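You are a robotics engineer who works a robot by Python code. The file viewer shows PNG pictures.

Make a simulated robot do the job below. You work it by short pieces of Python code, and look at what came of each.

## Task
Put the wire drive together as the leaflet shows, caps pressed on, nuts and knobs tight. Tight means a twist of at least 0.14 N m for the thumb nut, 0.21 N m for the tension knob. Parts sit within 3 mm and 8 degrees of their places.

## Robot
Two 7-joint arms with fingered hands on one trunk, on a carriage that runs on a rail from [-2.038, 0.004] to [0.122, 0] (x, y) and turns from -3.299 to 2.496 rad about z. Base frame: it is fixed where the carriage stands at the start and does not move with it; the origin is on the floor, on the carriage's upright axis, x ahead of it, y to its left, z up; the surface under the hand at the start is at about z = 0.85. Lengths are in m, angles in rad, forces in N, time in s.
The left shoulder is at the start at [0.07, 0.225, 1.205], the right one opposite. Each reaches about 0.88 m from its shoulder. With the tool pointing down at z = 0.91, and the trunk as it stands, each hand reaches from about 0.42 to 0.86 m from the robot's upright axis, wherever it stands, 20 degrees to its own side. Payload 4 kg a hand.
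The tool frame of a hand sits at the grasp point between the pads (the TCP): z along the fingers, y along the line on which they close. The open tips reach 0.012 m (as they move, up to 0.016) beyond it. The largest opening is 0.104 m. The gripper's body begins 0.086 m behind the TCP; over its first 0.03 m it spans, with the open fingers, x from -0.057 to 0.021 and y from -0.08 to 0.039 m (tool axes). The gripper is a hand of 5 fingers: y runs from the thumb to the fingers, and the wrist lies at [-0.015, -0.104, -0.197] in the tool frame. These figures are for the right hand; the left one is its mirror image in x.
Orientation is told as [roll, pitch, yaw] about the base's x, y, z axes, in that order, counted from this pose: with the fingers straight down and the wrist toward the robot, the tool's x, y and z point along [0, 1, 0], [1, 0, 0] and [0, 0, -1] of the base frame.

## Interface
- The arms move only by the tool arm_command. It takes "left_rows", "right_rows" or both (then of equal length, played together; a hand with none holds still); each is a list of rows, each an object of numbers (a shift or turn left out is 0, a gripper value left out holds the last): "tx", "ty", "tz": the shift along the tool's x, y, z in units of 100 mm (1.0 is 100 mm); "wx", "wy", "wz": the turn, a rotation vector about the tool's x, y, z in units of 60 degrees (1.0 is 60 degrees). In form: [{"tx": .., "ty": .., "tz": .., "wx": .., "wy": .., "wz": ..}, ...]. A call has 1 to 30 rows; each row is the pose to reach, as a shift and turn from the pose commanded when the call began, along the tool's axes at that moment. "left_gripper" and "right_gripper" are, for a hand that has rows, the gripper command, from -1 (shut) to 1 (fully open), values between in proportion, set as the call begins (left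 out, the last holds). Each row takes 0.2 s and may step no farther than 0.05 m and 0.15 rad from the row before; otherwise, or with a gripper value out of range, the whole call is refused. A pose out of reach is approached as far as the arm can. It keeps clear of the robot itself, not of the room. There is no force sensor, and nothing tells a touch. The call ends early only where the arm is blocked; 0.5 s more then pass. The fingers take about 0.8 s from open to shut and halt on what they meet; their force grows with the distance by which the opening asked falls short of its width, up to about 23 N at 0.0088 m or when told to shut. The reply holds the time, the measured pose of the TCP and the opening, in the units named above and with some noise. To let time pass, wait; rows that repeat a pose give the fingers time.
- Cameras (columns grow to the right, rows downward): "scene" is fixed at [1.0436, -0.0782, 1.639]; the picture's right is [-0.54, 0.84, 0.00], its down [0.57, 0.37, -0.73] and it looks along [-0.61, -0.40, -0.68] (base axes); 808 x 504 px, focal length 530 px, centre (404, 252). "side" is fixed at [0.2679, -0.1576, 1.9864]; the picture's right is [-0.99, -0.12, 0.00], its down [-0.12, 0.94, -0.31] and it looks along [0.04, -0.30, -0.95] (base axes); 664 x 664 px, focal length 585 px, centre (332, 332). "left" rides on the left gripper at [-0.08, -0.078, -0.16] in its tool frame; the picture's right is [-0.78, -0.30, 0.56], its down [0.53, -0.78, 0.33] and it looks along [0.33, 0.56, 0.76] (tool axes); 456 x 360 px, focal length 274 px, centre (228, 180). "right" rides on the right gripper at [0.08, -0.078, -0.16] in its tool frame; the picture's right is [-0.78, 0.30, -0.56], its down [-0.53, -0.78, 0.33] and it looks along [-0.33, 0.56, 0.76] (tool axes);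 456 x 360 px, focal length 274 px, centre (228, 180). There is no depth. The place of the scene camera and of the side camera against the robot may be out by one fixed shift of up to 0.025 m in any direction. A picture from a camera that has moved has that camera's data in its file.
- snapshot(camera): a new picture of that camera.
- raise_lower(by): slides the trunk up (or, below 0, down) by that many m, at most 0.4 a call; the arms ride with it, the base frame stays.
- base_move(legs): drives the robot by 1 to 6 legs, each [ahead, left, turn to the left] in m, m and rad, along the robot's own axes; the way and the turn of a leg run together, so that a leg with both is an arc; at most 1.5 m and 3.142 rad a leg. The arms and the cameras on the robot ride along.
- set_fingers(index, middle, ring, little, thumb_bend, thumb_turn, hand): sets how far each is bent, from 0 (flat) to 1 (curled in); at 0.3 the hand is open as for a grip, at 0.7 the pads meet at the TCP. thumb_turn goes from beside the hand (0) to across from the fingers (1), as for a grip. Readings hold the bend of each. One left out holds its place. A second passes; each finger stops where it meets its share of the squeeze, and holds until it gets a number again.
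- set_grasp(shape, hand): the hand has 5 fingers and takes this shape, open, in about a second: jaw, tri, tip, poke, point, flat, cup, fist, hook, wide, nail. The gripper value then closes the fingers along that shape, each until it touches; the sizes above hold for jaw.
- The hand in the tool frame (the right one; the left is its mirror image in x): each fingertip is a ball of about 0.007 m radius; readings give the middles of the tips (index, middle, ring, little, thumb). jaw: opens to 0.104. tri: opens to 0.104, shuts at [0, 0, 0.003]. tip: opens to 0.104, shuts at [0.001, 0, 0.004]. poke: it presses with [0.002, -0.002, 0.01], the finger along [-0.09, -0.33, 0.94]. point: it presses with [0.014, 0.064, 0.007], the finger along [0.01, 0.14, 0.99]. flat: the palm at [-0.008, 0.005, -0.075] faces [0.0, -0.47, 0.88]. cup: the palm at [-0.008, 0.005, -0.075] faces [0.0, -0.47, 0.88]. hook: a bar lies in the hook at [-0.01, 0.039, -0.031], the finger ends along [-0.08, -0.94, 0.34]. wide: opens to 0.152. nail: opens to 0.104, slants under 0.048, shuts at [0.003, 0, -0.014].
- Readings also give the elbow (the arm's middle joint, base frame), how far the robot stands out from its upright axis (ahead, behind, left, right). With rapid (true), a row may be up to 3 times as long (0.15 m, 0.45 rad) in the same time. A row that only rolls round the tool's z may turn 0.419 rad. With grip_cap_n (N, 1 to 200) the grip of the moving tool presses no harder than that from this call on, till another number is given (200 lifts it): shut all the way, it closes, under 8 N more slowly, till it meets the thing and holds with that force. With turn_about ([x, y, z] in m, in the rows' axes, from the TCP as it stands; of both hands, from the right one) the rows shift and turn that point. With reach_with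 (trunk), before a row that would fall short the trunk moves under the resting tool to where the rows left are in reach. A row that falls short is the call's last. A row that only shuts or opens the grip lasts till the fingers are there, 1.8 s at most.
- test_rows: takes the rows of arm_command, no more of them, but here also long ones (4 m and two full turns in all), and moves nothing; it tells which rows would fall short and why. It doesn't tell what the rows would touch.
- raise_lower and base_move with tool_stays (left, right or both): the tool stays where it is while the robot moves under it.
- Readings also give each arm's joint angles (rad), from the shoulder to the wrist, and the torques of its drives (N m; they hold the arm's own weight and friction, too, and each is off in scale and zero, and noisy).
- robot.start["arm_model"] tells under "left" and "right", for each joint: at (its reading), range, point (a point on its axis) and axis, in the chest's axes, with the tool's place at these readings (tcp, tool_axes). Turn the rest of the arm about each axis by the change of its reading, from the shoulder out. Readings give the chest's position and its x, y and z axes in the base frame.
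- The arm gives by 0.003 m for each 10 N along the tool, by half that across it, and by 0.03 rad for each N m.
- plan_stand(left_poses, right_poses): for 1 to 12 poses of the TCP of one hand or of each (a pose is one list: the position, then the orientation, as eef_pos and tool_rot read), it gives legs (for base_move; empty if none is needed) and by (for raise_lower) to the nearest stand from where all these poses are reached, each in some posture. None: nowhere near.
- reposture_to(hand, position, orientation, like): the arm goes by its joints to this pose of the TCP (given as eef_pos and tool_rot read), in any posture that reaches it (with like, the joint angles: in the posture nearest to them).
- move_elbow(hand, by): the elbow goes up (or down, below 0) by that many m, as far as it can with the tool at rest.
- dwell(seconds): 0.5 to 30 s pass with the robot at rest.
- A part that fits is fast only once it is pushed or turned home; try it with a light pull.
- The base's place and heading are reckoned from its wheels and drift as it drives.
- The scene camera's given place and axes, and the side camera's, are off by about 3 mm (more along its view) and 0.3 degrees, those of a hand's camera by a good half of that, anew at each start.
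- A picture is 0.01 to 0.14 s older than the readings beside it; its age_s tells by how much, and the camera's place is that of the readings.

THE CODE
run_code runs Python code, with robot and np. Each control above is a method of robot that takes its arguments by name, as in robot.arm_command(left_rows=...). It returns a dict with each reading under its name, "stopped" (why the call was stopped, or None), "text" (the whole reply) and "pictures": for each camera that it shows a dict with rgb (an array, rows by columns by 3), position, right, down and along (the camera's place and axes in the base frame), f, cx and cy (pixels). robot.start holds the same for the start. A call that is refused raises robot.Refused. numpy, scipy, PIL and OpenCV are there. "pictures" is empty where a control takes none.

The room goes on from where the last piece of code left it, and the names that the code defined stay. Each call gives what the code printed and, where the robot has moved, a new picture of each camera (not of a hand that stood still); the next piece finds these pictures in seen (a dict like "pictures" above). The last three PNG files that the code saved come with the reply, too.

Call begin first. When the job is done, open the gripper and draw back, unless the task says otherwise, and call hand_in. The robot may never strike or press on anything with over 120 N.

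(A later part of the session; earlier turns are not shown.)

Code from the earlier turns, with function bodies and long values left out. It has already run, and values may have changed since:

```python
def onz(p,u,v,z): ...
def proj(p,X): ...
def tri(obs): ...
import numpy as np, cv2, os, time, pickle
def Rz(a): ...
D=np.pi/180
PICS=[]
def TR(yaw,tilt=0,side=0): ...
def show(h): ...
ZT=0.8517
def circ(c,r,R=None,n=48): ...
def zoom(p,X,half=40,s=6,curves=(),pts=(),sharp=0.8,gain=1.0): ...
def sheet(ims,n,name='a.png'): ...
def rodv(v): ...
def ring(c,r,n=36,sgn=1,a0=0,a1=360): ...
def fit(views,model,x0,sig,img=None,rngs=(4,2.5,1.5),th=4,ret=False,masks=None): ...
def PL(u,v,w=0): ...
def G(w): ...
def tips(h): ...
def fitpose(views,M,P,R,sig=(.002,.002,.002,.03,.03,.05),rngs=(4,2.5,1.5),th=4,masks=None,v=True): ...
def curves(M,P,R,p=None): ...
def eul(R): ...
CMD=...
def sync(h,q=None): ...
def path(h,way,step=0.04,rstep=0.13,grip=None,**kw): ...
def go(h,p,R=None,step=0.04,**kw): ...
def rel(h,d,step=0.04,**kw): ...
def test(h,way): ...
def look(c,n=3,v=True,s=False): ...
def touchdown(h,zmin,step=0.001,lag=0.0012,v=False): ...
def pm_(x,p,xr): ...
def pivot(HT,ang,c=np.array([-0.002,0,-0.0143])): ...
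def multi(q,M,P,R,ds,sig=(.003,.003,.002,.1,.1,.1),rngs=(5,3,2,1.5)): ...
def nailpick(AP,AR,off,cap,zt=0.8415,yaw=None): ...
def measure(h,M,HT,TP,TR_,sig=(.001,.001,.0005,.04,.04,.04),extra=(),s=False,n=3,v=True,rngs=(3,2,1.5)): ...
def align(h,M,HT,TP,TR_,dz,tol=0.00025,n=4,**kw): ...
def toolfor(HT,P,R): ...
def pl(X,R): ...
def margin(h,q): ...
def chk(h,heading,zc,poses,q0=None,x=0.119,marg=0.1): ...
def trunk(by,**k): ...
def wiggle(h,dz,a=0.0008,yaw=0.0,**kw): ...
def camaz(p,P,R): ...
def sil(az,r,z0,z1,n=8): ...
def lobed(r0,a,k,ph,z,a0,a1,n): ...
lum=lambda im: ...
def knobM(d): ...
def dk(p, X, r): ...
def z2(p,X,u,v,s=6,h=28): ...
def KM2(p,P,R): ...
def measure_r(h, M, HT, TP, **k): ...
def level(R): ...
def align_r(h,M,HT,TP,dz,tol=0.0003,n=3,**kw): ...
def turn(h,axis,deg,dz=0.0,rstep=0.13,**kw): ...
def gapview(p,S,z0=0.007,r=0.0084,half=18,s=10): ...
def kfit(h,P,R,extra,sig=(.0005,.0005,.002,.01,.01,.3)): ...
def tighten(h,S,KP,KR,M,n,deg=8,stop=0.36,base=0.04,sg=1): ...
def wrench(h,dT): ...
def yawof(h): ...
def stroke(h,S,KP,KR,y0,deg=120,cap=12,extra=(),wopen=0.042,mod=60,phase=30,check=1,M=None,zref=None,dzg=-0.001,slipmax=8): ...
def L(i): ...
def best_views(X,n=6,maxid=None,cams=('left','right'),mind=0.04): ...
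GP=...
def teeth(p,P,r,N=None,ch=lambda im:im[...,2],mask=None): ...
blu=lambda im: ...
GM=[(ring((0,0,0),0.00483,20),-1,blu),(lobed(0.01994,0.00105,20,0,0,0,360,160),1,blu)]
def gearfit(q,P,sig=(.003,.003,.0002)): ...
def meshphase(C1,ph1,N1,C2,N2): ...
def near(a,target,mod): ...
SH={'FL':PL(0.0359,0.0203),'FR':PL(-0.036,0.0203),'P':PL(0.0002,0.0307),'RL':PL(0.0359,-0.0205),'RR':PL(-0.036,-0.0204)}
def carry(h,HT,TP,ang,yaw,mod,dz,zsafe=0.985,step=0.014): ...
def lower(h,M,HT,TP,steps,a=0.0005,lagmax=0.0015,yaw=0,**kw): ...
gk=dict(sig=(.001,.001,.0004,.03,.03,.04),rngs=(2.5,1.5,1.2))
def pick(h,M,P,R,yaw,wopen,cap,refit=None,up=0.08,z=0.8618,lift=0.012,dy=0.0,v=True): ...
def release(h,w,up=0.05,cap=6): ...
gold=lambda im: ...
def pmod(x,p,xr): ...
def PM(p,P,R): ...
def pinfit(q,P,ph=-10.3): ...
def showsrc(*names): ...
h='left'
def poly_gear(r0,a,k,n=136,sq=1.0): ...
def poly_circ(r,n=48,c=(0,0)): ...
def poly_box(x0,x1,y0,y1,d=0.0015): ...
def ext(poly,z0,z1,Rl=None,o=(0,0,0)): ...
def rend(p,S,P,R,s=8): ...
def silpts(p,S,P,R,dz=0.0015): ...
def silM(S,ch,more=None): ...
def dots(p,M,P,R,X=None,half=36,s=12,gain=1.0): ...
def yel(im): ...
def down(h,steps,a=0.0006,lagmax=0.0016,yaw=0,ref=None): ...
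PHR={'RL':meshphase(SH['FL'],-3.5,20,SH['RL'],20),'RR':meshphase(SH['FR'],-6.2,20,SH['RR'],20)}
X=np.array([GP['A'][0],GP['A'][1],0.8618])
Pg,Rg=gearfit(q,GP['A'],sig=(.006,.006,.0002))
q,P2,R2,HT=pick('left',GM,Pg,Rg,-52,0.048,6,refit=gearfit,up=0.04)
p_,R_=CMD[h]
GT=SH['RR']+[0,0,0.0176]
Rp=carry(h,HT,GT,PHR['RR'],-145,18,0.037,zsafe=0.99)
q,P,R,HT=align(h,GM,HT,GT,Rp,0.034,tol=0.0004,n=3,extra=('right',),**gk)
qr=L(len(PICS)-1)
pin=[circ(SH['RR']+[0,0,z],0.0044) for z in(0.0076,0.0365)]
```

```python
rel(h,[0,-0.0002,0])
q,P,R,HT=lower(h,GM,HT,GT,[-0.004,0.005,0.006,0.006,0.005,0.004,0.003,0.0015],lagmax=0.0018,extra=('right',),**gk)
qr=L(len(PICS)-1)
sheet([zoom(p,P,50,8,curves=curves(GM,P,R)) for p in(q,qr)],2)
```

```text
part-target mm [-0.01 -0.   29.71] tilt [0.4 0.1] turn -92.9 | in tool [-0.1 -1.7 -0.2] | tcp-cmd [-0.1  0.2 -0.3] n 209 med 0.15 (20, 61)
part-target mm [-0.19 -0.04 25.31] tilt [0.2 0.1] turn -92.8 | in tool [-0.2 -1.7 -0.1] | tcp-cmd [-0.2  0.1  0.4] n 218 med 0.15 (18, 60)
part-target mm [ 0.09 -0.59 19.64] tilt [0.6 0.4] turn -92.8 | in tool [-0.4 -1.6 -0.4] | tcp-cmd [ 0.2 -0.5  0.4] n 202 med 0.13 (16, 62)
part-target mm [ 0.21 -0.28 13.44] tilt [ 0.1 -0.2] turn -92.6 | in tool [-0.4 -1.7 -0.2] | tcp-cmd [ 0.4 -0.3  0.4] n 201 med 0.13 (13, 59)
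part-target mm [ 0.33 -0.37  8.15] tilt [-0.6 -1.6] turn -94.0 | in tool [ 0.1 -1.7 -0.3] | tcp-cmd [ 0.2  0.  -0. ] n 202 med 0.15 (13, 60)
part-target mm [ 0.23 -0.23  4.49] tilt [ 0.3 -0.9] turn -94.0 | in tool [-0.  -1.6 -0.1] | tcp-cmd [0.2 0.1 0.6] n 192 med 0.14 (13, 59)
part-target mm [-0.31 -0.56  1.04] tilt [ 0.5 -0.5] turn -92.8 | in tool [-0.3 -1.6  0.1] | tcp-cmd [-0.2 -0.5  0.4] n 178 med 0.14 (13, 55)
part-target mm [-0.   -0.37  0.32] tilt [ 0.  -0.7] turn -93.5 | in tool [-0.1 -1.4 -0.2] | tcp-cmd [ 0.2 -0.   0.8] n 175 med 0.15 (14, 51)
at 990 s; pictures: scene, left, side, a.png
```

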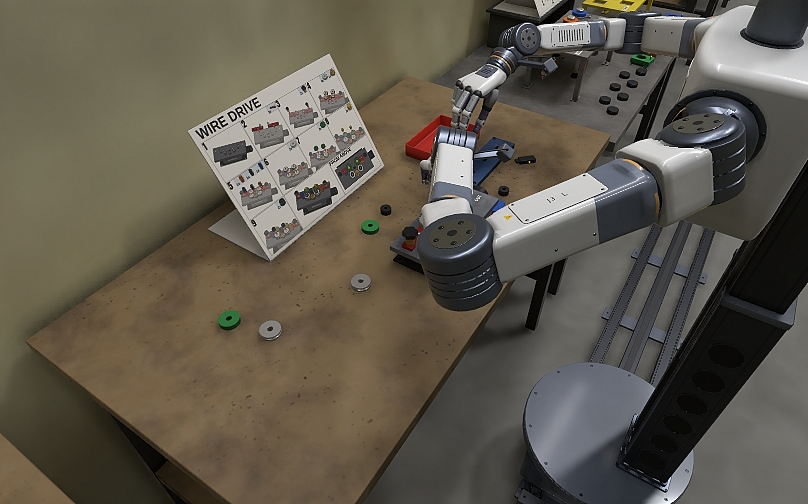

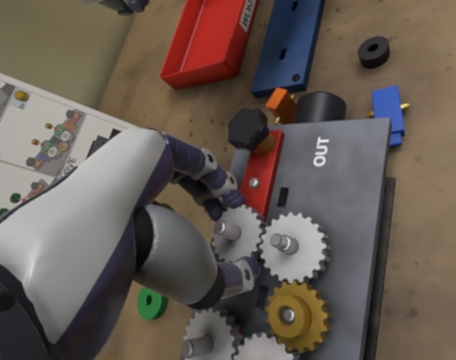

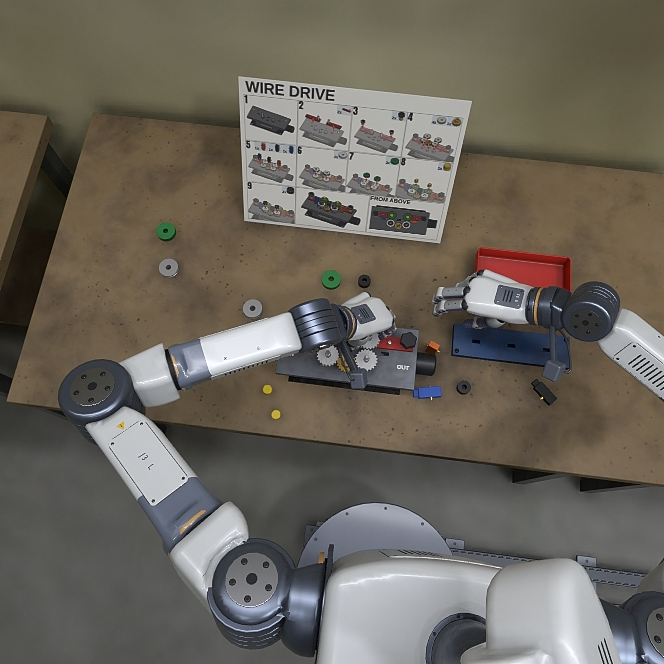

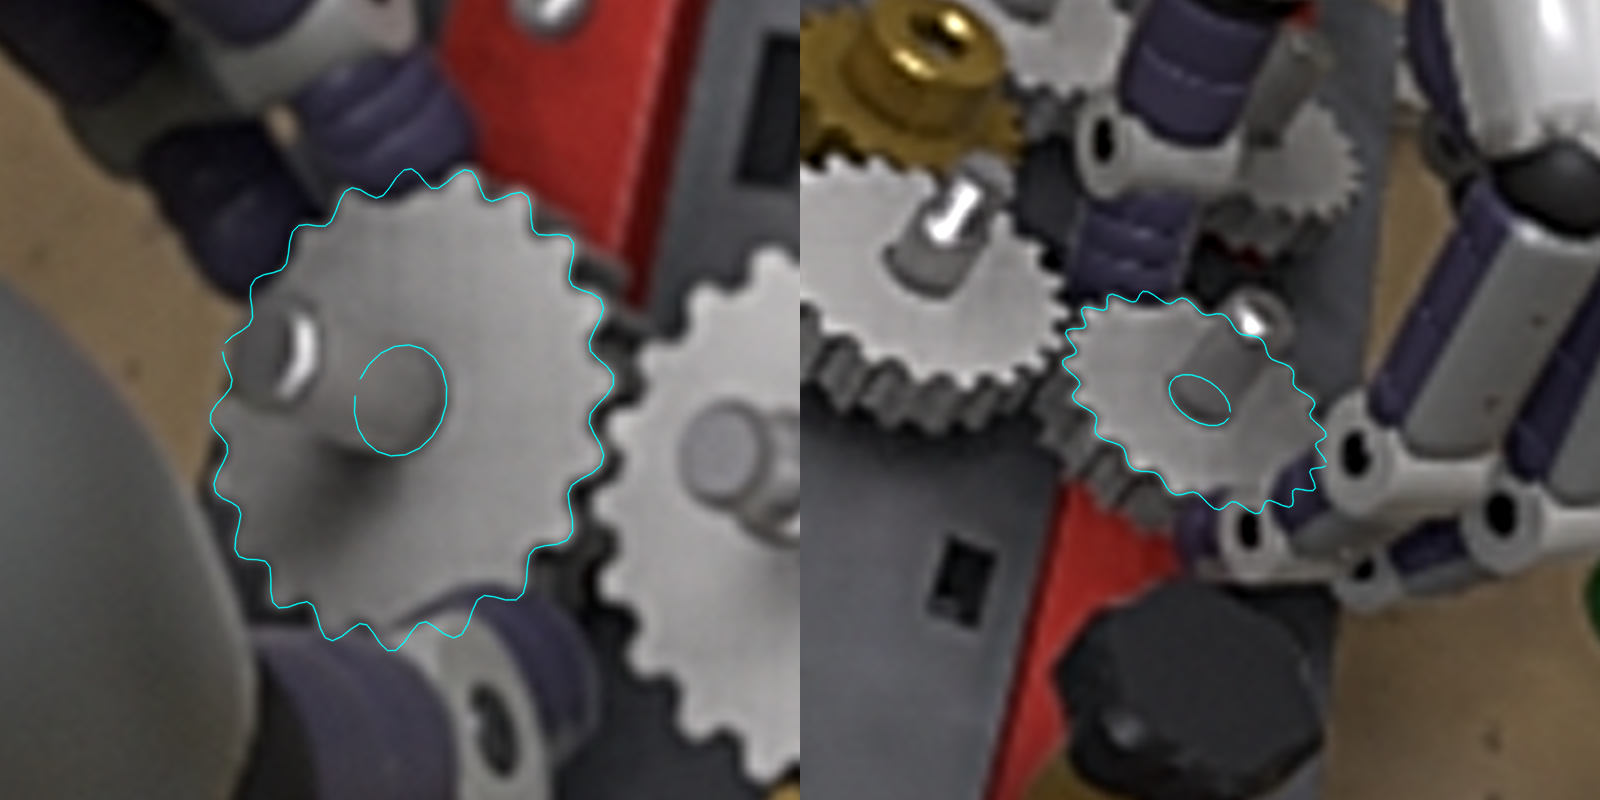

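```python
release(h,0.046,0.08)
go(h,(0.39,-0.51,1.02),TR(-168,-24))
ql=look(h,3,True,True);qr=look('right',3,True,True)
GD={'orange':np.array([0.107,-0.50,ZT+0.025]),'blue':np.array([0.108,-0.42,ZT+0.006]),'black':np.array([-0.118,-0.447,ZT+0.006])}
GV={}
for k,X in GD.items():
    GV[k]=best_views(X,8);print(k,GV[k])
    ims=[]
    for i in GV[k]:
        p=L(i);d=(X-p['position'])@p['along'];hf=0.04/d*274;ims.append(cv2.resize(zoom(p,X,int(hf),4,gain=2.0 if k=='black' else 1.0),(440,440),interpolation=cv2.INTER_AREA))
    sheet(ims,4,k+'.png')
```

```text
sition': array([ 0.1574, -0.4229,  1.1601]), 'right': array([-0.8181,  0.1263,  0.561 ]), 'down': array([-0.0791,  0.9416, -0.3273]), 'along': array([-0.5696, -0.3122, -0.7604]), 'f': 274.4, 'cx': 228.0, 'cy': 180.0, 'age_s': 0.033, 'rgb': array([[[100,  83,  61],
        [100,  83,  60],
        [100,  83,  60],
        ...,
        [111, 104,  81],
        [111, 104,  82],
        [110, 104,  82]],

       [[100,  82,  61],
        [100,  82,  60],
        [100,  83,  61],
        ...,
        [111, 104,  81],
        [110, 104,  81],
        [110, 103,  81]],

       [[100,  82,  61],
        [100,  83,  61],
        [ 99,  82,  61],
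        ...,
        [110, 103,  81],
        [110, 103,  81],
        [110, 104,  81]],

       ...,

       [[105,  90,  74],
        [103,  89,  74],
        [103,  88,  73],
        ...,
        [ 30,  30,  30],
        [ 31,  31,  31],
        [ 34,  35,  35]],

       [[105,  90,  74],
        [104,  89,  74],
        [104,  89,  74],
        ...,
        [ 30,  30,  30],
        [ 31,  31,  31],
        [ 34,  35,  35]],

       [[104,  90,  75],
        [104,  89,  74],
        [105,  90,  75],
        ...,
        [ 31,  31,  31],
        [ 30,  31,  31],
        [ 33,  33,  34]]], shape=(360, 456, 3), dtype=uint8), 'tp': array([ 0.0494, -0.4504,  1.0007]), 'tR': array([[ 0.8677, -0.4971,  0.0024],
       [-0.4971, -0.8677,  0.0021],
       [ 0.001 , -0.003 , -1.    ]]), 'tips': array([[ 0.0061,  0.009 ,  0.0042],
       [-0.0111,  0.0089,  0.0035],
       [-0.028 ,  0.01  ,  0.0007],
       [-0.043 ,  0.0127, -0.0118],
       [-0.0006, -0.0114,  0.0036]]), 'cam': 'right', 'id': 18, 'c': array([0.    , 0.0004, 0.0001, 0.    , 0.0014, 0.0004]), 'nf': (32, 19), 'tR_true': array([[ 0.8679, -0.4967,  0.0009],
       [-0.4967, -0.8679,  0.0021],
       [-0.0003, -0.0023, -1.    ]]), 'tp_true': array([ 0.0492, -0.45  ,  1.0009])}, {'position': array([-0.0191, -0.4146,  1.1439]), 'right': array([-0.1179, -0.7657,  0.6323]), 'down': array([-0.6703, -0.4085, -0.6196]), 'along': array([ 0.7327, -0.4969, -0.4651]), 'f': 274.4, 'cx': 228.0, 'cy': 180.0, 'age_s': 0.033, 'rgb': array([[[ 48,  45,  34],
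        [ 43,  40,  29],
        [ 49,  46,  35],
        ...,
        [107, 103,  82],
        [109, 104,  84],
        [109, 104,  83]],

       [[ 50,  46,  36],
        [ 49,  45,  35],
        [ 47,  44,  33],
        ...,
        [108, 103,  83],
        [109, 104,  83],
        [109, 104,  83]],

       [[ 51,  47,  37],
        [ 52,  49,  38],
        [ 50,  46,  35],
        ...,
        [109, 104,  83],
        [110, 104,  83],
        [109, 104,  83]],

       ...,

       [[103,  88,  73],
        [102,  86,  72],
        [102,  85,  71],
        ...,
        [ 46,  49,  54],
        [ 48,  51,  57],
        [ 49,  52,  58]],

       [[101,  85,  72],
        [102,  86,  72],
        [102,  87,  73],
        ...,
        [ 46,  49,  55],
        [ 48,  51,  56],
        [ 48,  50,  56]],

       [[102,  86,  71],
        [101,  85,  71],
        [103,  87,  74],
        ...,
        [ 49,  53,  57],
        [ 47,  51,  55],
        [ 44,  47,  53]]], shape=(360, 456, 3), dtype=uint8), 'tp': array([ 0.097 , -0.518 ,  1.0282]), 'tR': array([[ 0.2053,  0.893 ,  0.4005],
       [ 0.9787, -0.1866, -0.0857],
       [-0.0018,  0.4096, -0.9123]]), 'tips': array([[ 0.0078,  0.03  ,  0.0033],
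       [-0.0076,  0.0305,  0.0045],
       [-0.0251, -0.0069, -0.0551],
       [-0.0358, -0.0077, -0.062 ],
       [ 0.0001, -0.0311,  0.0026]]), 'cam': 'right', 'id': 549, 'c': array([ 0.0015,  0.0007,  0.0009, -0.0013, -0.0024,  0.0016]), 'nf': (30, 101), 'tR_true': array([[ 0.2038,  0.8923,  0.4029],
       [ 0.979 , -0.1846, -0.0863],
       [-0.0026,  0.412 , -0.9112]]), 'tp_true': array([ 0.0989, -0.5173,  1.0295])}, {'position': array([ 0.3379, -0.3848,  1.0916]), 'right': array([-0.0895,  0.8214, -0.5633]), 'down': array([ 0.9369, -0.1224, -0.3274]), 'along': array([-0.3379, -0.557 , -0.7587]), 'f': 274.4, 'cx': 228.0, 'cy': 180.0, 'age_s': 0.043, 'rgb': array([[[108,  99,  74],
        [107,  98,  74],
        [107,  97,  74],
        ...,
        [129, 111,  88],
        [130, 112,  89],
        [130, 112,  89]],

       [[106,  98,  74],
        [107,  98,  74],
        [107,  98,  74],
        ...,
        [129, 110,  88],
        [130, 111,  89],
        [130, 111,  90]],

       [[106,  97,  73],
        [106,  98,  74],
        [107,  98,  74],
        ...,
        [129, 110,  88],
        [129, 110,  89],
        [130, 110,  88]],

       ...,

       [[ 37,  40,  44],
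        [ 35,  37,  41],
        [ 34,  36,  39],
        ...,
        [141, 121,  97],
        [143, 122,  98],
        [143, 122,  97]],

       [[ 39,  42,  46],
        [ 37,  39,  43],
        [ 34,  36,  39],
        ...,
        [142, 121,  97],
        [143, 122,  98],
        [143, 123,  97]],

       [[ 41,  44,  47],
        [ 38,  41,  44],
        [ 36,  37,  41],
        ...,
        [143, 122,  98],
        [143, 122,  97],
        [142, 122,  96]]], shape=(360, 456, 3), dtype=uint8), 'tp': array([ 0.306 , -0.492 ,  0.9314]), 'tR': array([[ 0.4588, -0.8886,  0.0015],
       [-0.8885, -0.4588, -0.0116],
       [ 0.011 ,  0.004 , -0.9999]]), 'tips': array([[-0.009 ,  0.0222,  0.0036],
       [ 0.0092,  0.0224,  0.0048],
       [ 0.0246, -0.0042, -0.0644],
       [ 0.0365, -0.0063, -0.0701],
       [ 0.0001, -0.0259,  0.0033]]), 'cam': 'left', 'id': 546, 'c': array([-0.0002,  0.0003,  0.0011,  0.0006, -0.0004,  0.0005]), 'nf': (14, 87), 'tR_true': array([[ 0.4592, -0.8883,  0.0019],
       [-0.8883, -0.4592, -0.011 ],
       [ 0.0106,  0.0033, -0.9999]]), 'tp_true': array([ 0.3059, -0.4916,  0.9324])}, {'position': array([-0.1756, -0.3088,  1.0424]), 'right': array([ 0.0915, -0.8275,  0.554 ]), 'down': array([-0.8876, -0.32  , -0.3313]), 'along': array([ 0.4514, -0.4614, -0.7637]), 'f': 274.4, 'cx': 228.0, 'cy': 180.0, 'age_s': 0.035, 'rgb': array([[[ 82,  80,  77],
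        [ 83,  80,  77],
        [ 85,  82,  78],
        ...,
        [182, 178, 172],
        [181, 177, 171],
        [182, 176, 170]],

       [[ 85,  82,  79],
        [ 84,  82,  78],
        [ 84,  82,  78],
        ...,
        [181, 176, 170],
        [182, 177, 171],
        [182, 176, 170]],

       [[ 85,  82,  78],
        [ 85,  82,  78],
        [ 83,  81,  77],
        ...,
        [182, 177, 171],
        [182, 176, 171],
        [181, 175, 171]],

       ...,

       [[ 94,  80,  63],
        [ 93,  79,  62],
        [ 93,  78,  61],
        ...,
        [ 39,  41,  45],
        [ 45,  47,  52],
        [ 44,  46,  52]],

       [[ 93,  80,  63],
        [ 93,  79,  62],
        [ 94,  79,  62],
        ...,
        [ 43,  46,  51],
        [ 44,  47,  52],
        [ 36,  38,  43]],

       [[ 93,  80,  63],
        [ 93,  80,  62],
        [ 93,  79,  61],
        ...,
        [ 46,  49,  53],
        [ 40,  44,  49],
        [ 30,  33,  37]]], shape=(360, 456, 3), dtype=uint8), 'tp': array([-0.1222, -0.403 ,  0.8812]), 'tR': array([[ 0.2532,  0.9674, -0.0014],
       [ 0.9674, -0.2532,  0.0066],
       [ 0.006 , -0.003 , -1.    ]]), 'tips': array([[ 0.009 ,  0.0276,  0.0043],
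       [-0.0092,  0.0266,  0.0044],
       [-0.0244, -0.007 , -0.0559],
       [-0.0364, -0.0078, -0.0607],
       [ 0.0004, -0.028 ,  0.0033]]), 'cam': 'right', 'id': 193, 'c': array([ 0.0005,  0.0016,  0.0001, -0.0009, -0.0002,  0.0017]), 'nf': (28, 7), 'tR_true': array([[ 0.2516,  0.9678, -0.0012],
       [ 0.9678, -0.2516,  0.0056],
       [ 0.0052, -0.0026, -1.    ]]), 'tp_true': array([-0.1215, -0.4015,  0.8814])}]
Traceback (most recent call last):
  File "code122", line 10, in <module>
    p=L(i);d=(X-p['position'])@p['along'];hf=0.04/d*274;ims.append(cv2.resize(zoom(p,X,int(hf),4,gain=2.0 if k=='black' else 1.0),(440,440),interpolation=cv2.INTER_AREA))
  File "code85", line 4, in L
    if i not in LOC: LOC[i]=loc(PICS[i])
       ^^^^^^^^^^^^
TypeError: unhashable type: 'dict'
at 995 s; pictures: scene, left, side
```

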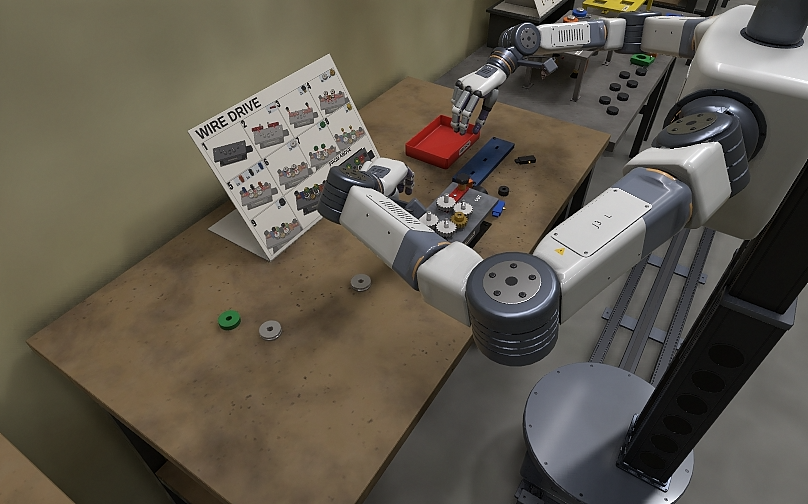

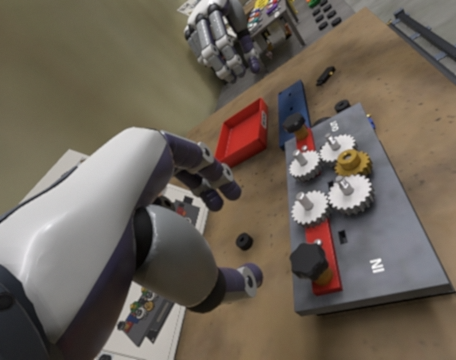

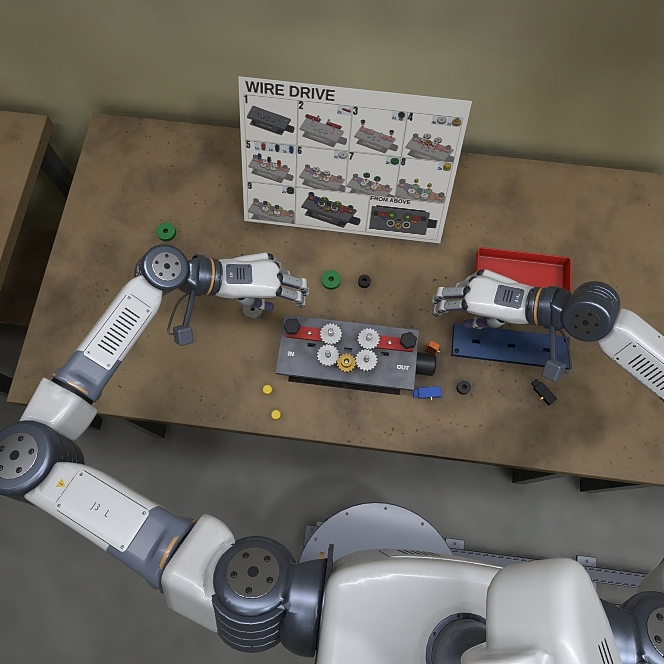

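```python
def crop(p,X,r=0.04,px=440,gain=1.0,curves=(),pts=()):
    d=(X-p['position'])@p['along'];hf=r/d*p['f'];s=px/(2*hf)
    im=zoom(p,X,hf,s,curves=curves,pts=pts,gain=gain);im=cv2.resize(im,(px,px)) if im.shape[0]!=px else im
    cv2.putText(im,str(p.get('id','')),(3,14),0,0.5,(255,255,255));return im
for k,X in GD.items():
    GV[k]=best_views(X,8);print(k,[p['id'] for p in GV[k]])
    sheet([crop(p,X,gain=2.0 if k=='black' else 1.0) for p in GV[k]],4,k+'.png')
```

```text
orange [321, 314, 514, 575, 18, 549, 546, 193]
blue [307, 313, 575, 18, 24, 546, 193, 382]
black [16, 388]
at 995 s; pictures: orange.png, blue.png, black.png
```

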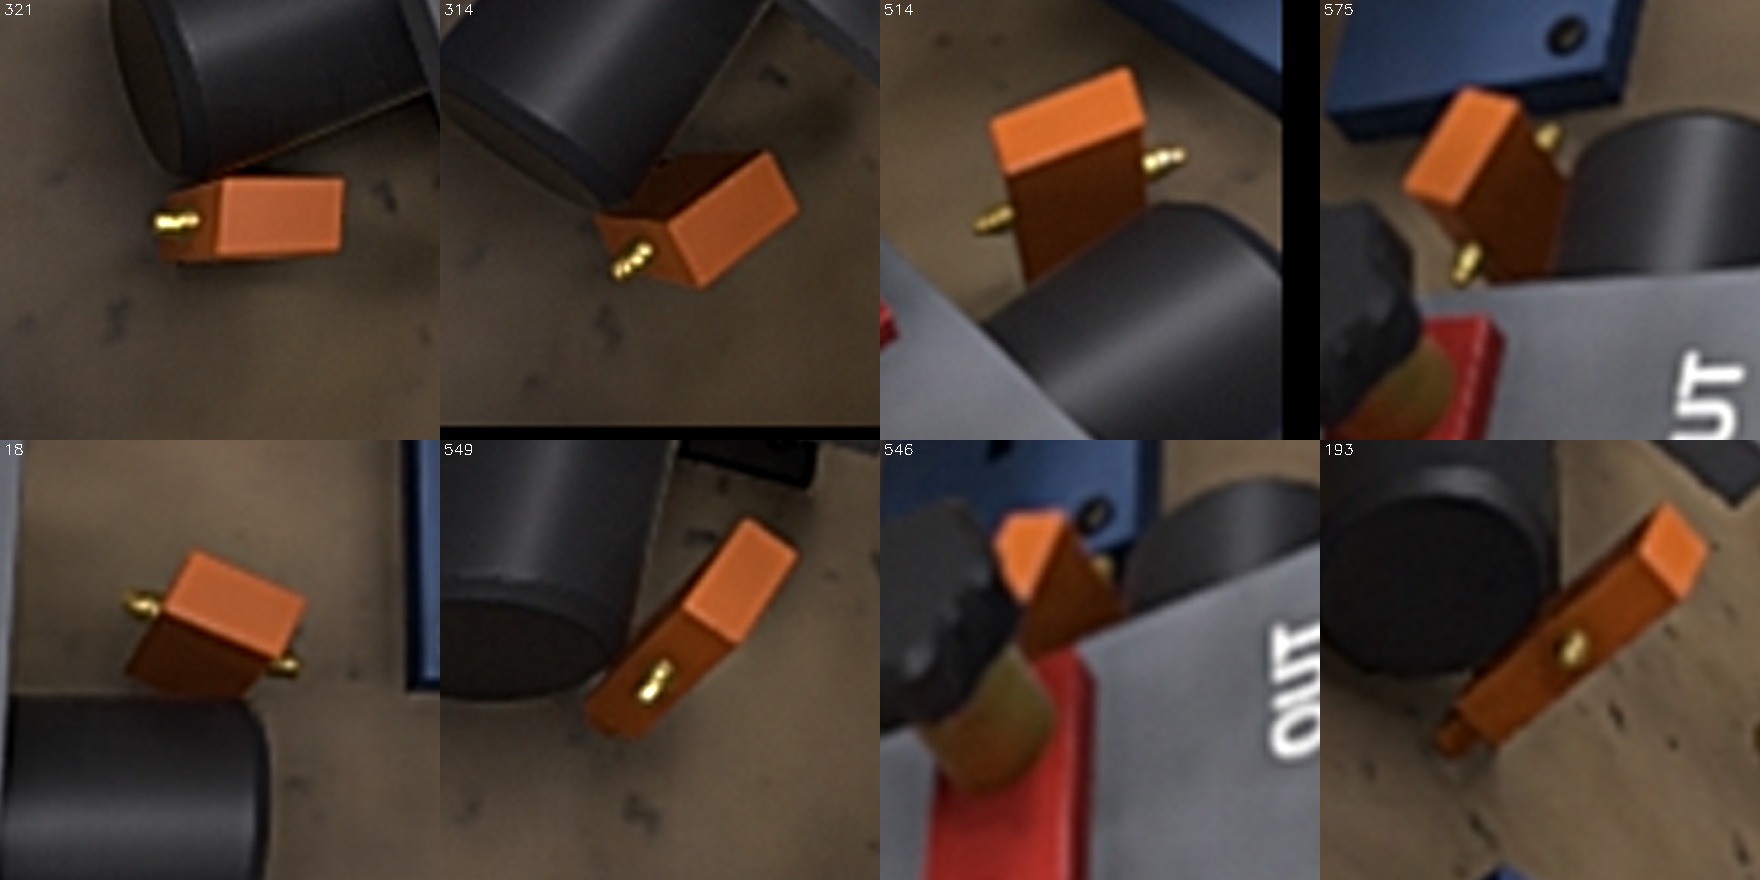

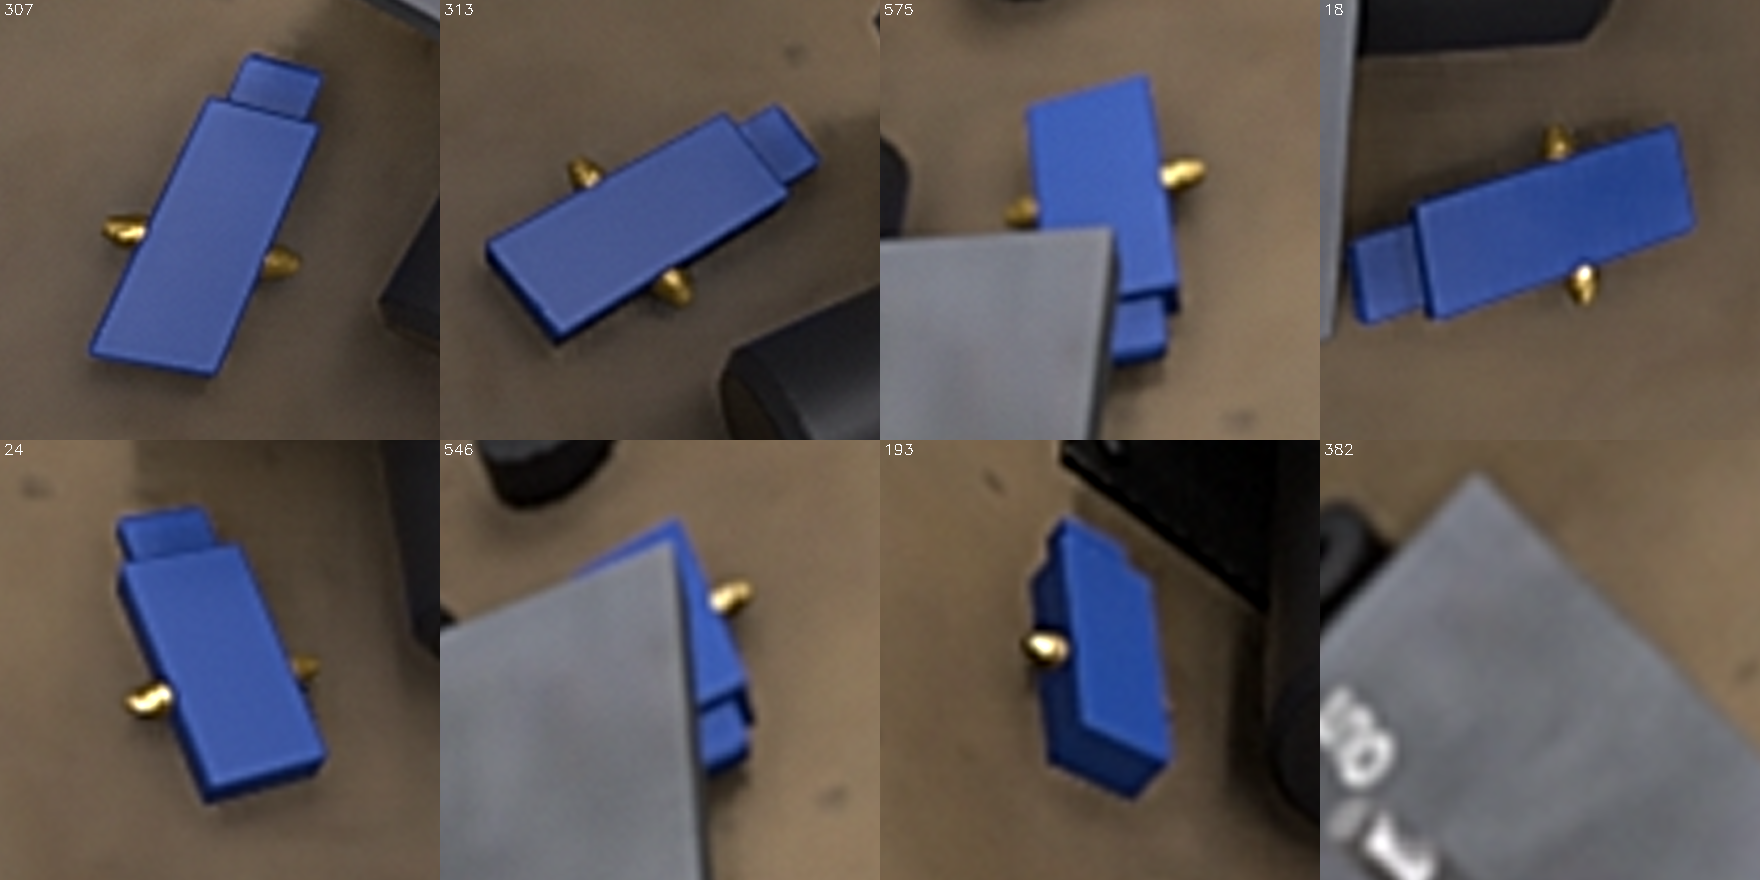

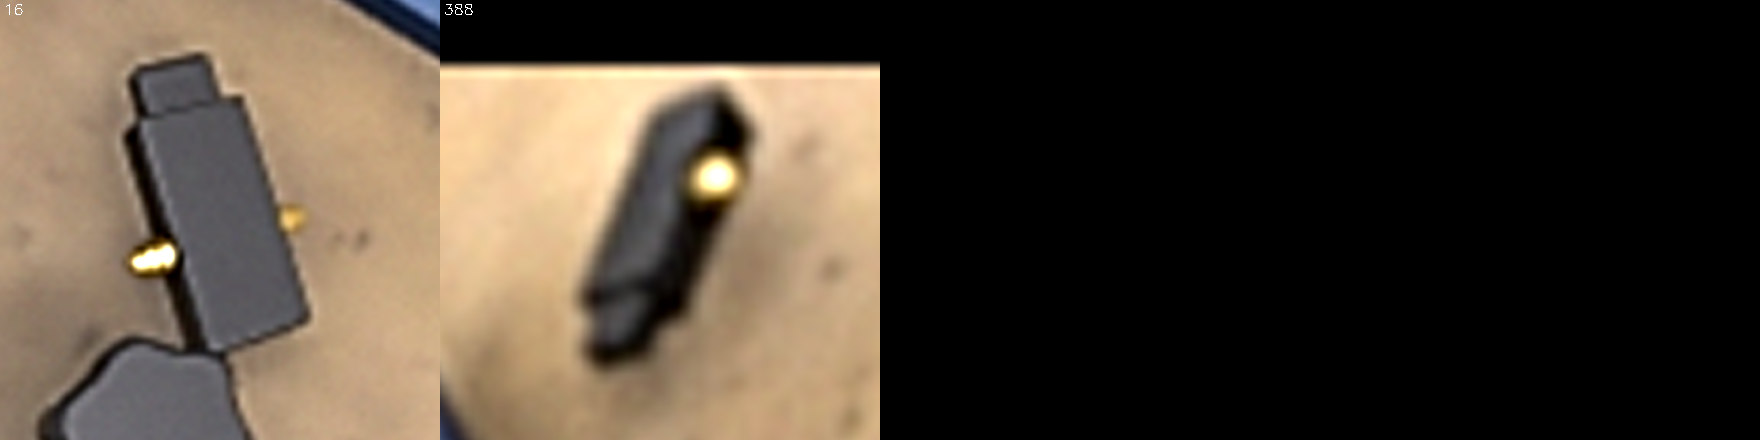

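```python
lib='''
import itertools
def gboxes(d):
    W,T,H,w,t,hh=d[:6]
    return [(np.array([-W/2,-T/2,0]),np.array([W/2,T/2,H])),(np.array([-w/2,-t/2,-hh]),np.array([w/2,t/2,0]))]
def hit(c,X,lo,hi):
    dd=c-X
    with np.errstate(divide='ignore',invalid='ignore'):
        a=(lo-X)/dd;b=(hi-X)/dd
    t0=np.minimum(a,b).max(1);t1=np.maximum(a,b).min(1)
    return (t1>np.maximum(t0,0.002))&(t0<1)
def guide_edges(p,P,R,d,dr=None,ch=None,inner=True,nz=0.0265):
    dr=d if dr is None else dr
    c=R.T@(p['position']-P);S=[];I=[];BR=gboxes(dr)
    for bi,((lo,hi),(lr,hr)) in enumerate(zip(gboxes(d),BR)):
        for ax in range(3):
            a,b=[i for i in range(3) if i!=ax]
            for sa,sb in itertools.product((0,1),(0,1)):
                va=(c[a]>hr[a]) if sa else (c[a]<lr[a]);vb=(c[b]>hr[b]) if sb else (c[b]<lr[b])
                if not(va or vb):continue
                if bi==1 and ((a==2 and sa) or (b==2 and sb)):continue
                n=max(2,int((hr[ax]-lr[ax])/0.0015));u=np.zeros((n,3));m=0.001/(hr[ax]-lr[ax]);u[:,ax]=np.linspace(m,1-m,n);u[:,a]=sa;u[:,b]=sb
                X=lo+u*(hi-lo);Xr=lr+u*(hr-lr);t=np.zeros(3);t[ax]=1;o=np.zeros(3);o[a]=2*sa-1;o[b]=2*sb-1
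                v=c-Xr;oo=np.cross(t,v);oo/=np.linalg.norm(oo,axis=1)[:,None];oo*=np.sign(oo@o+1e-9)[:,None]
                l2,h2=BR[1-bi];ok=~hit(c,Xr,l2,h2)
                s=(va!=vb)
                if s:
                    back=hit(c,Xr+oo*0.0008-v*0.3,l2,h2);ok&=~back
                # nozzles
                for sx in(-1,1):
                    nl=np.array([min(sx*dr[0]/2,sx*(dr[0]/2+0.007)),-0.0032,nz-0.0032]);nh=np.array([max(sx*dr[0]/2,sx*(dr[0]/2+0.007)),0.0032,nz+0.0032])
                    ok&=~hit(c,Xr-v*0.3,nl,nh)
                (S if s else I).append(np.stack([X,X+t*1e-4,X+oo*1e-4])[:,ok])
    out=[(np.concatenate(S,1),1,ch)]
    if inner and I: out.append((np.concatenate(I,1),0,None))
    return out
GCH={'blue':lambda im:im[...,2]-im[...,0],'orange':lambda im:im[...,0]-1.6*im[...,2],'black':lambda im:im[...,2]-im[...,0]}
'''
open('lib17.py','w').write(lib);exec(lib)
def gfitdims(vs,P,R,d0,ch,sig,rngs=(5,3,2,1.5)):
    def model(x,p,xr):
        xr=x if xr is None else xr
        Rr=rodv(x[3:6])@R;Lm=guide_edges(p,P+xr[:3],rodv(xr[3:6])@R,x[6:],xr[6:],ch)
        return [(m@Rr.T+P+x[:3],pol,c) for m,pol,c in Lm]
    x=fit(vs,model,np.r_[np.zeros(6),d0],sig,rngs=rngs)
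    print('n',fit.info['n'],'med',round(fit.info['med'],2),'dims',np.round(x[6:]*1e3,2),'sd',np.round(fit.info['sd'][6:]*1e3,2))
    return P+x[:3],rodv(x[3:6])@R,x[6:]
# corners of the top face of the blue guide in view 307 / 18
def uncrop(p,X,u,v,r=0.04,px=440):
    d=(X-p['position'])@p['along'];hf=r/d*p['f'];return proj(p,X)+(np.array([u,v])-px/2)*2*hf/px
p=L(307);C=[onz(p,*uncrop(p,GD['blue'],u,v),ZT+0.010) for u,v in((211,97),(319,124),(215,377),(90,354))];print(np.round(C,4))
p=L(18);C2=[onz(p,*uncrop(p,GD['blue'],u,v),ZT+0.010) for u,v in((101,205),(119,320),(377,226),(355,124))];print(np.round(C2,4))
p=L(16);C3=[onz(p,*uncrop(p,GD['black'],u,v),ZT+0.010) for u,v in((140,122),(243,96),(311,320),(208,354))];print(np.round(C3,4))
pa,pb=L(321),L(549)
O=[tri([(pa,*uncrop(pa,GD['orange'],*a)),(pb,*uncrop(pb,GD['orange'],*b))]) for a,b in(((222,178),(242,163)),((217,254),(298,204)),((340,250),(359,111)),((345,179),(307,78)))]
for o in O:print(o)
```

```text
[[ 0.1251 -0.4064  0.8617]
 [ 0.129  -0.4249  0.8617]
 [ 0.0858 -0.4338  0.8617]
 [ 0.0823 -0.4149  0.8617]]
[[ 0.1274 -0.4252  0.8617]
 [ 0.1239 -0.4063  0.8617]
 [ 0.0816 -0.4151  0.8617]
 [ 0.0856 -0.4339  0.8617]]
[[-0.0967 -0.4543  0.8617]
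 [-0.11   -0.4682  0.8617]
 [-0.1403 -0.4374  0.8617]
 [-0.1268 -0.4239  0.8617]]
(array([ 0.1026, -0.4923,  0.9063]), [0.0003, 0.0003])
(array([ 0.0986, -0.5032,  0.905 ]), [0.0, 0.0])
(array([ 0.1162, -0.5107,  0.9066]), [0.0002, 0.0002])
(array([ 0.1209, -0.5006,  0.9053]), [0.0, 0.0])
at 995 s; pictures: none, as the robot has not moved
```

```python
def lyingpose(C):
    C=np.array(C);b=(C[0]+C[1])/2;t=(C[2]+C[3])/2;z=t-b;z[2]=0;z/=np.linalg.norm(z);y=np.array([0,0,1.]);x=np.cross(y,z)
    b[2]=ZT+0.0055;return b,np.stack([x,y,z],1)
d0=np.array([0.019,0.011,0.044,0.014,0.006,0.010])
Pb,Rb=lyingpose(C)
vs=[L(i) for i in(307,313,18,24,193)]
Pb,Rb,db=gfitdims(vs,Pb,Rb,d0,GCH['blue'],[.002,.002,.001,.01,.01,.03]+[.001]*6);print(Pb,Pb[2]-ZT,np.round(Rb,3))
ims=[crop(p,GD['blue'],px=440,pts=[],curves=[]) for p in vs[:4]]
def gM(k,d,inner=True): return lambda p,P,R:guide_edges(p,P,R,d,None,GCH[k],inner)
def cdots(p,M,P,R,X,r=0.04,px=440,gain=1.0):
    d=(X-p['position'])@p['along'];hf=int(r/d*p['f']);return cv2.resize(dots(p,M,P,R,X,hf,px/(2*hf),gain),(px,px))
ims=[cdots(p,gM('blue',db),Pb,Rb,GD['blue']) for p in vs[:4]]
T_=np.mean([o[0] for o in O],0);ex=(O[2][0]+O[3][0]-O[0][0]-O[1][0]);ang=np.arctan2(ex[1],ex[0])
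vo=[L(i) for i in(321,314,18,549,193,514)]
Po,Ro,do=gfitdims(vo,T_-[0,0,db[2]],Rz(ang),db,GCH['orange'],[.002,.002,.001,.03,.03,.03]+[.001]*6);print(Po,Po[2]-ZT,eul(Ro))
ims+=[cdots(p,gM('orange',do),Po,Ro,GD['orange']) for p in vo]
Pk,Rk=lyingpose(C3);vk=[L(16),L(388)]
Pk,Rk,dk=gfitdims(vk,Pk,Rk,db,GCH['black'],[.002,.002,.0001,.001,.001,.03]+[.001]*6);print(Pk,Pk[2]-ZT,np.round(Rk,3))
ims+=[cdots(p,gM('black',dk),Pk,Rk,GD['black'],gain=2) for p in vk]
sheet(ims,4)
```

```text
n 656 med 0.2 dims [19.53 10.41 42.95 14.04  3.33  9.96] sd [0.03 0.1  0.06 0.07 0.26 0.07]
[ 0.1264 -0.4158  0.8588] 0.0071061638685807615 [[ 0.192 -0.027 -0.981]
 [-0.981  0.021 -0.193]
 [ 0.026  0.999 -0.022]]
n 747 med 0.21 dims [19.55 11.62 43.16 13.21  5.66  9.91] sd [0.04 0.03 0.17 0.39 0.17 0.29]
[ 0.1097 -0.5022  0.8623] 0.01064578675948169 [ -0.3  -0.1 -24.6]
n 232 med 0.15 dims [19.38  8.79 43.05 15.49 -1.22 10.71] sd [0.08 0.16 0.15 0.15 0.25 0.16]
[-0.1032 -0.461   0.8571] 0.0053695219358759205 [[-0.703  0.    -0.712]
 [-0.712  0.     0.703]
 [ 0.     1.     0.   ]]
at 995 s; pictures: a.png
```

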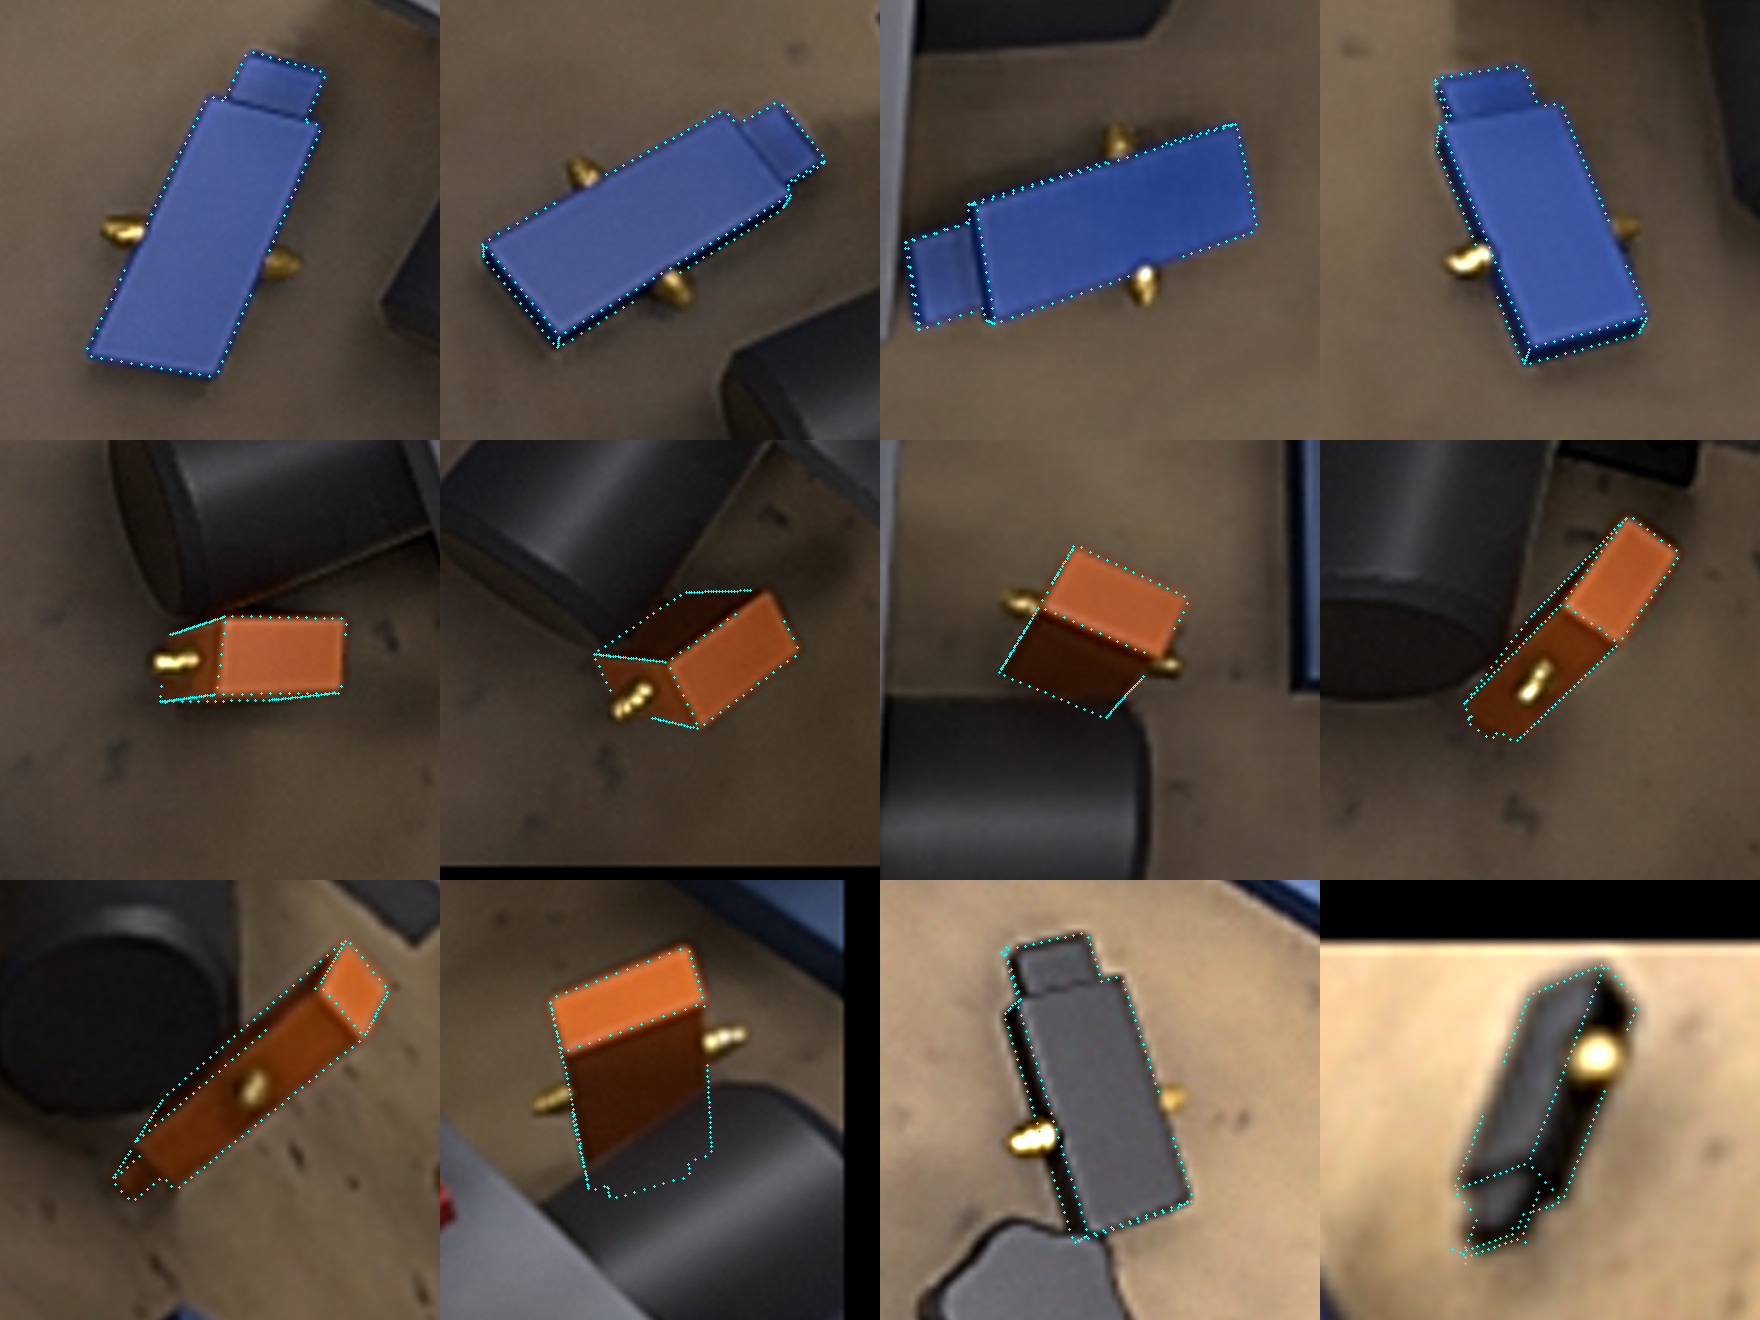

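```python
GDIM=np.array([0.01955,0.01165,0.0432,0.0139,0.0058,0.0103])
GMM={k:gM(k,GDIM) for k in GCH}
Pb,Rb=fitpose(vs,GMM['blue'],np.r_[Pb[:2],ZT+0.0058],lyingpose(C)[1],sig=(.002,.002,.0002,.002,.002,.03));Pk,Rk=fitpose(vk[:1],GMM['black'],np.r_[Pk[:2],ZT+0.0058],Rk,sig=(.002,.002,.0001,.001,.001,.03))
Po,Ro=fitpose(vo,GMM['orange'],Po,Ro,sig=(.002,.002,.001,.01,.01,.03))
p=L(307)
for u,v in((105,230),(145,233),(265,260),(299,266)):
    X=onz(p,*uncrop(p,GD['blue'],u,v),ZT+0.0058);print(np.round(Rb.T@(X-Pb)*1e3,1))
print(Pb,Pk,Po,eul(Ro))
def motor(x,p,xr):
    m=ring((0,0,0),x[3],40);Rm=np.array([[0,0,1.],[1,0,0],[0,1,0]]);return [(m@Rm.T+x[:3],0,None)]
Xm=np.array([0.10,-0.471,0.88]);Rm=np.array([[0,0,1.],[1,0,0],[0,1,0]])
sheet([crop(L(i),Xm,0.05,440,1.8,curves=[circ(Xm,0.021,Rm),circ(Xm+[0.04,0,0],0.021,Rm)]) for i in(321,314,549,193,18,575,514,313)],4)
XK=Pk+Rk@[0,0,0.0375];yk=np.arctan2(Rk[1,0],Rk[0,0])/D;print(XK,yk)
print(test('right',[([XK[0],XK[1],1.0],TR(yk)),([XK[0],XK[1],0.862],TR(yk))]))
for k in 'RML':
    X=PL({'R':-0.0699,'M':0,'L':0.0699}[k],0,0.041);print(k,test('right',[(X+[0,0,0.05],TR(0)),(X,TR(0))]).split('\nright fing')[0])
```

```text
fit n 712 med px 0.25 d mm [-0.11  0.01  0.36] deg [-0.2  0.1 -0.3] sd [0.02 0.02 0.05] [0.1 0.1 0. ]
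 fit n 120 med px 0.27 d mm [ 0.23  0.61 -0.08] deg [-0. -0.  0.] sd [0.06 0.08 0.1 ] [0.1 0.1 0.2]
 fit n 750 med px 0.21 d mm [ 0.02 -0.02  0.07] deg [-0.1 -0.   0. ] sd [0.03 0.03 0.06] [0.1 0.1 0.1]
[-15.5  -0.4  24.3]
[-9.6 -0.4 23.4]
[10.3 -0.5 23.6]
[16.1 -0.5 23.4]
[ 0.1263 -0.4158  0.8579] [-0.1029 -0.4604  0.8574] [ 0.1098 -0.5022  0.8624] [ -0.4  -0.2 -24.6]
[-0.1296 -0.4341  0.8574] -134.60898627084558
every row is in reach
right fingertips at the last pose, as now bent (base frame): [[-0.147, -0.461, 0.858], [-0.159, -0.451, 0.858], [-0.145, -0.412, 0.917], [-0.152, -0.403, 0.924], [-0.11, -0.412, 0.859]]
R every row is in reach
M every row is in reach
L every row is in reach
at 995 s; pictures: scene, side, a.png
```

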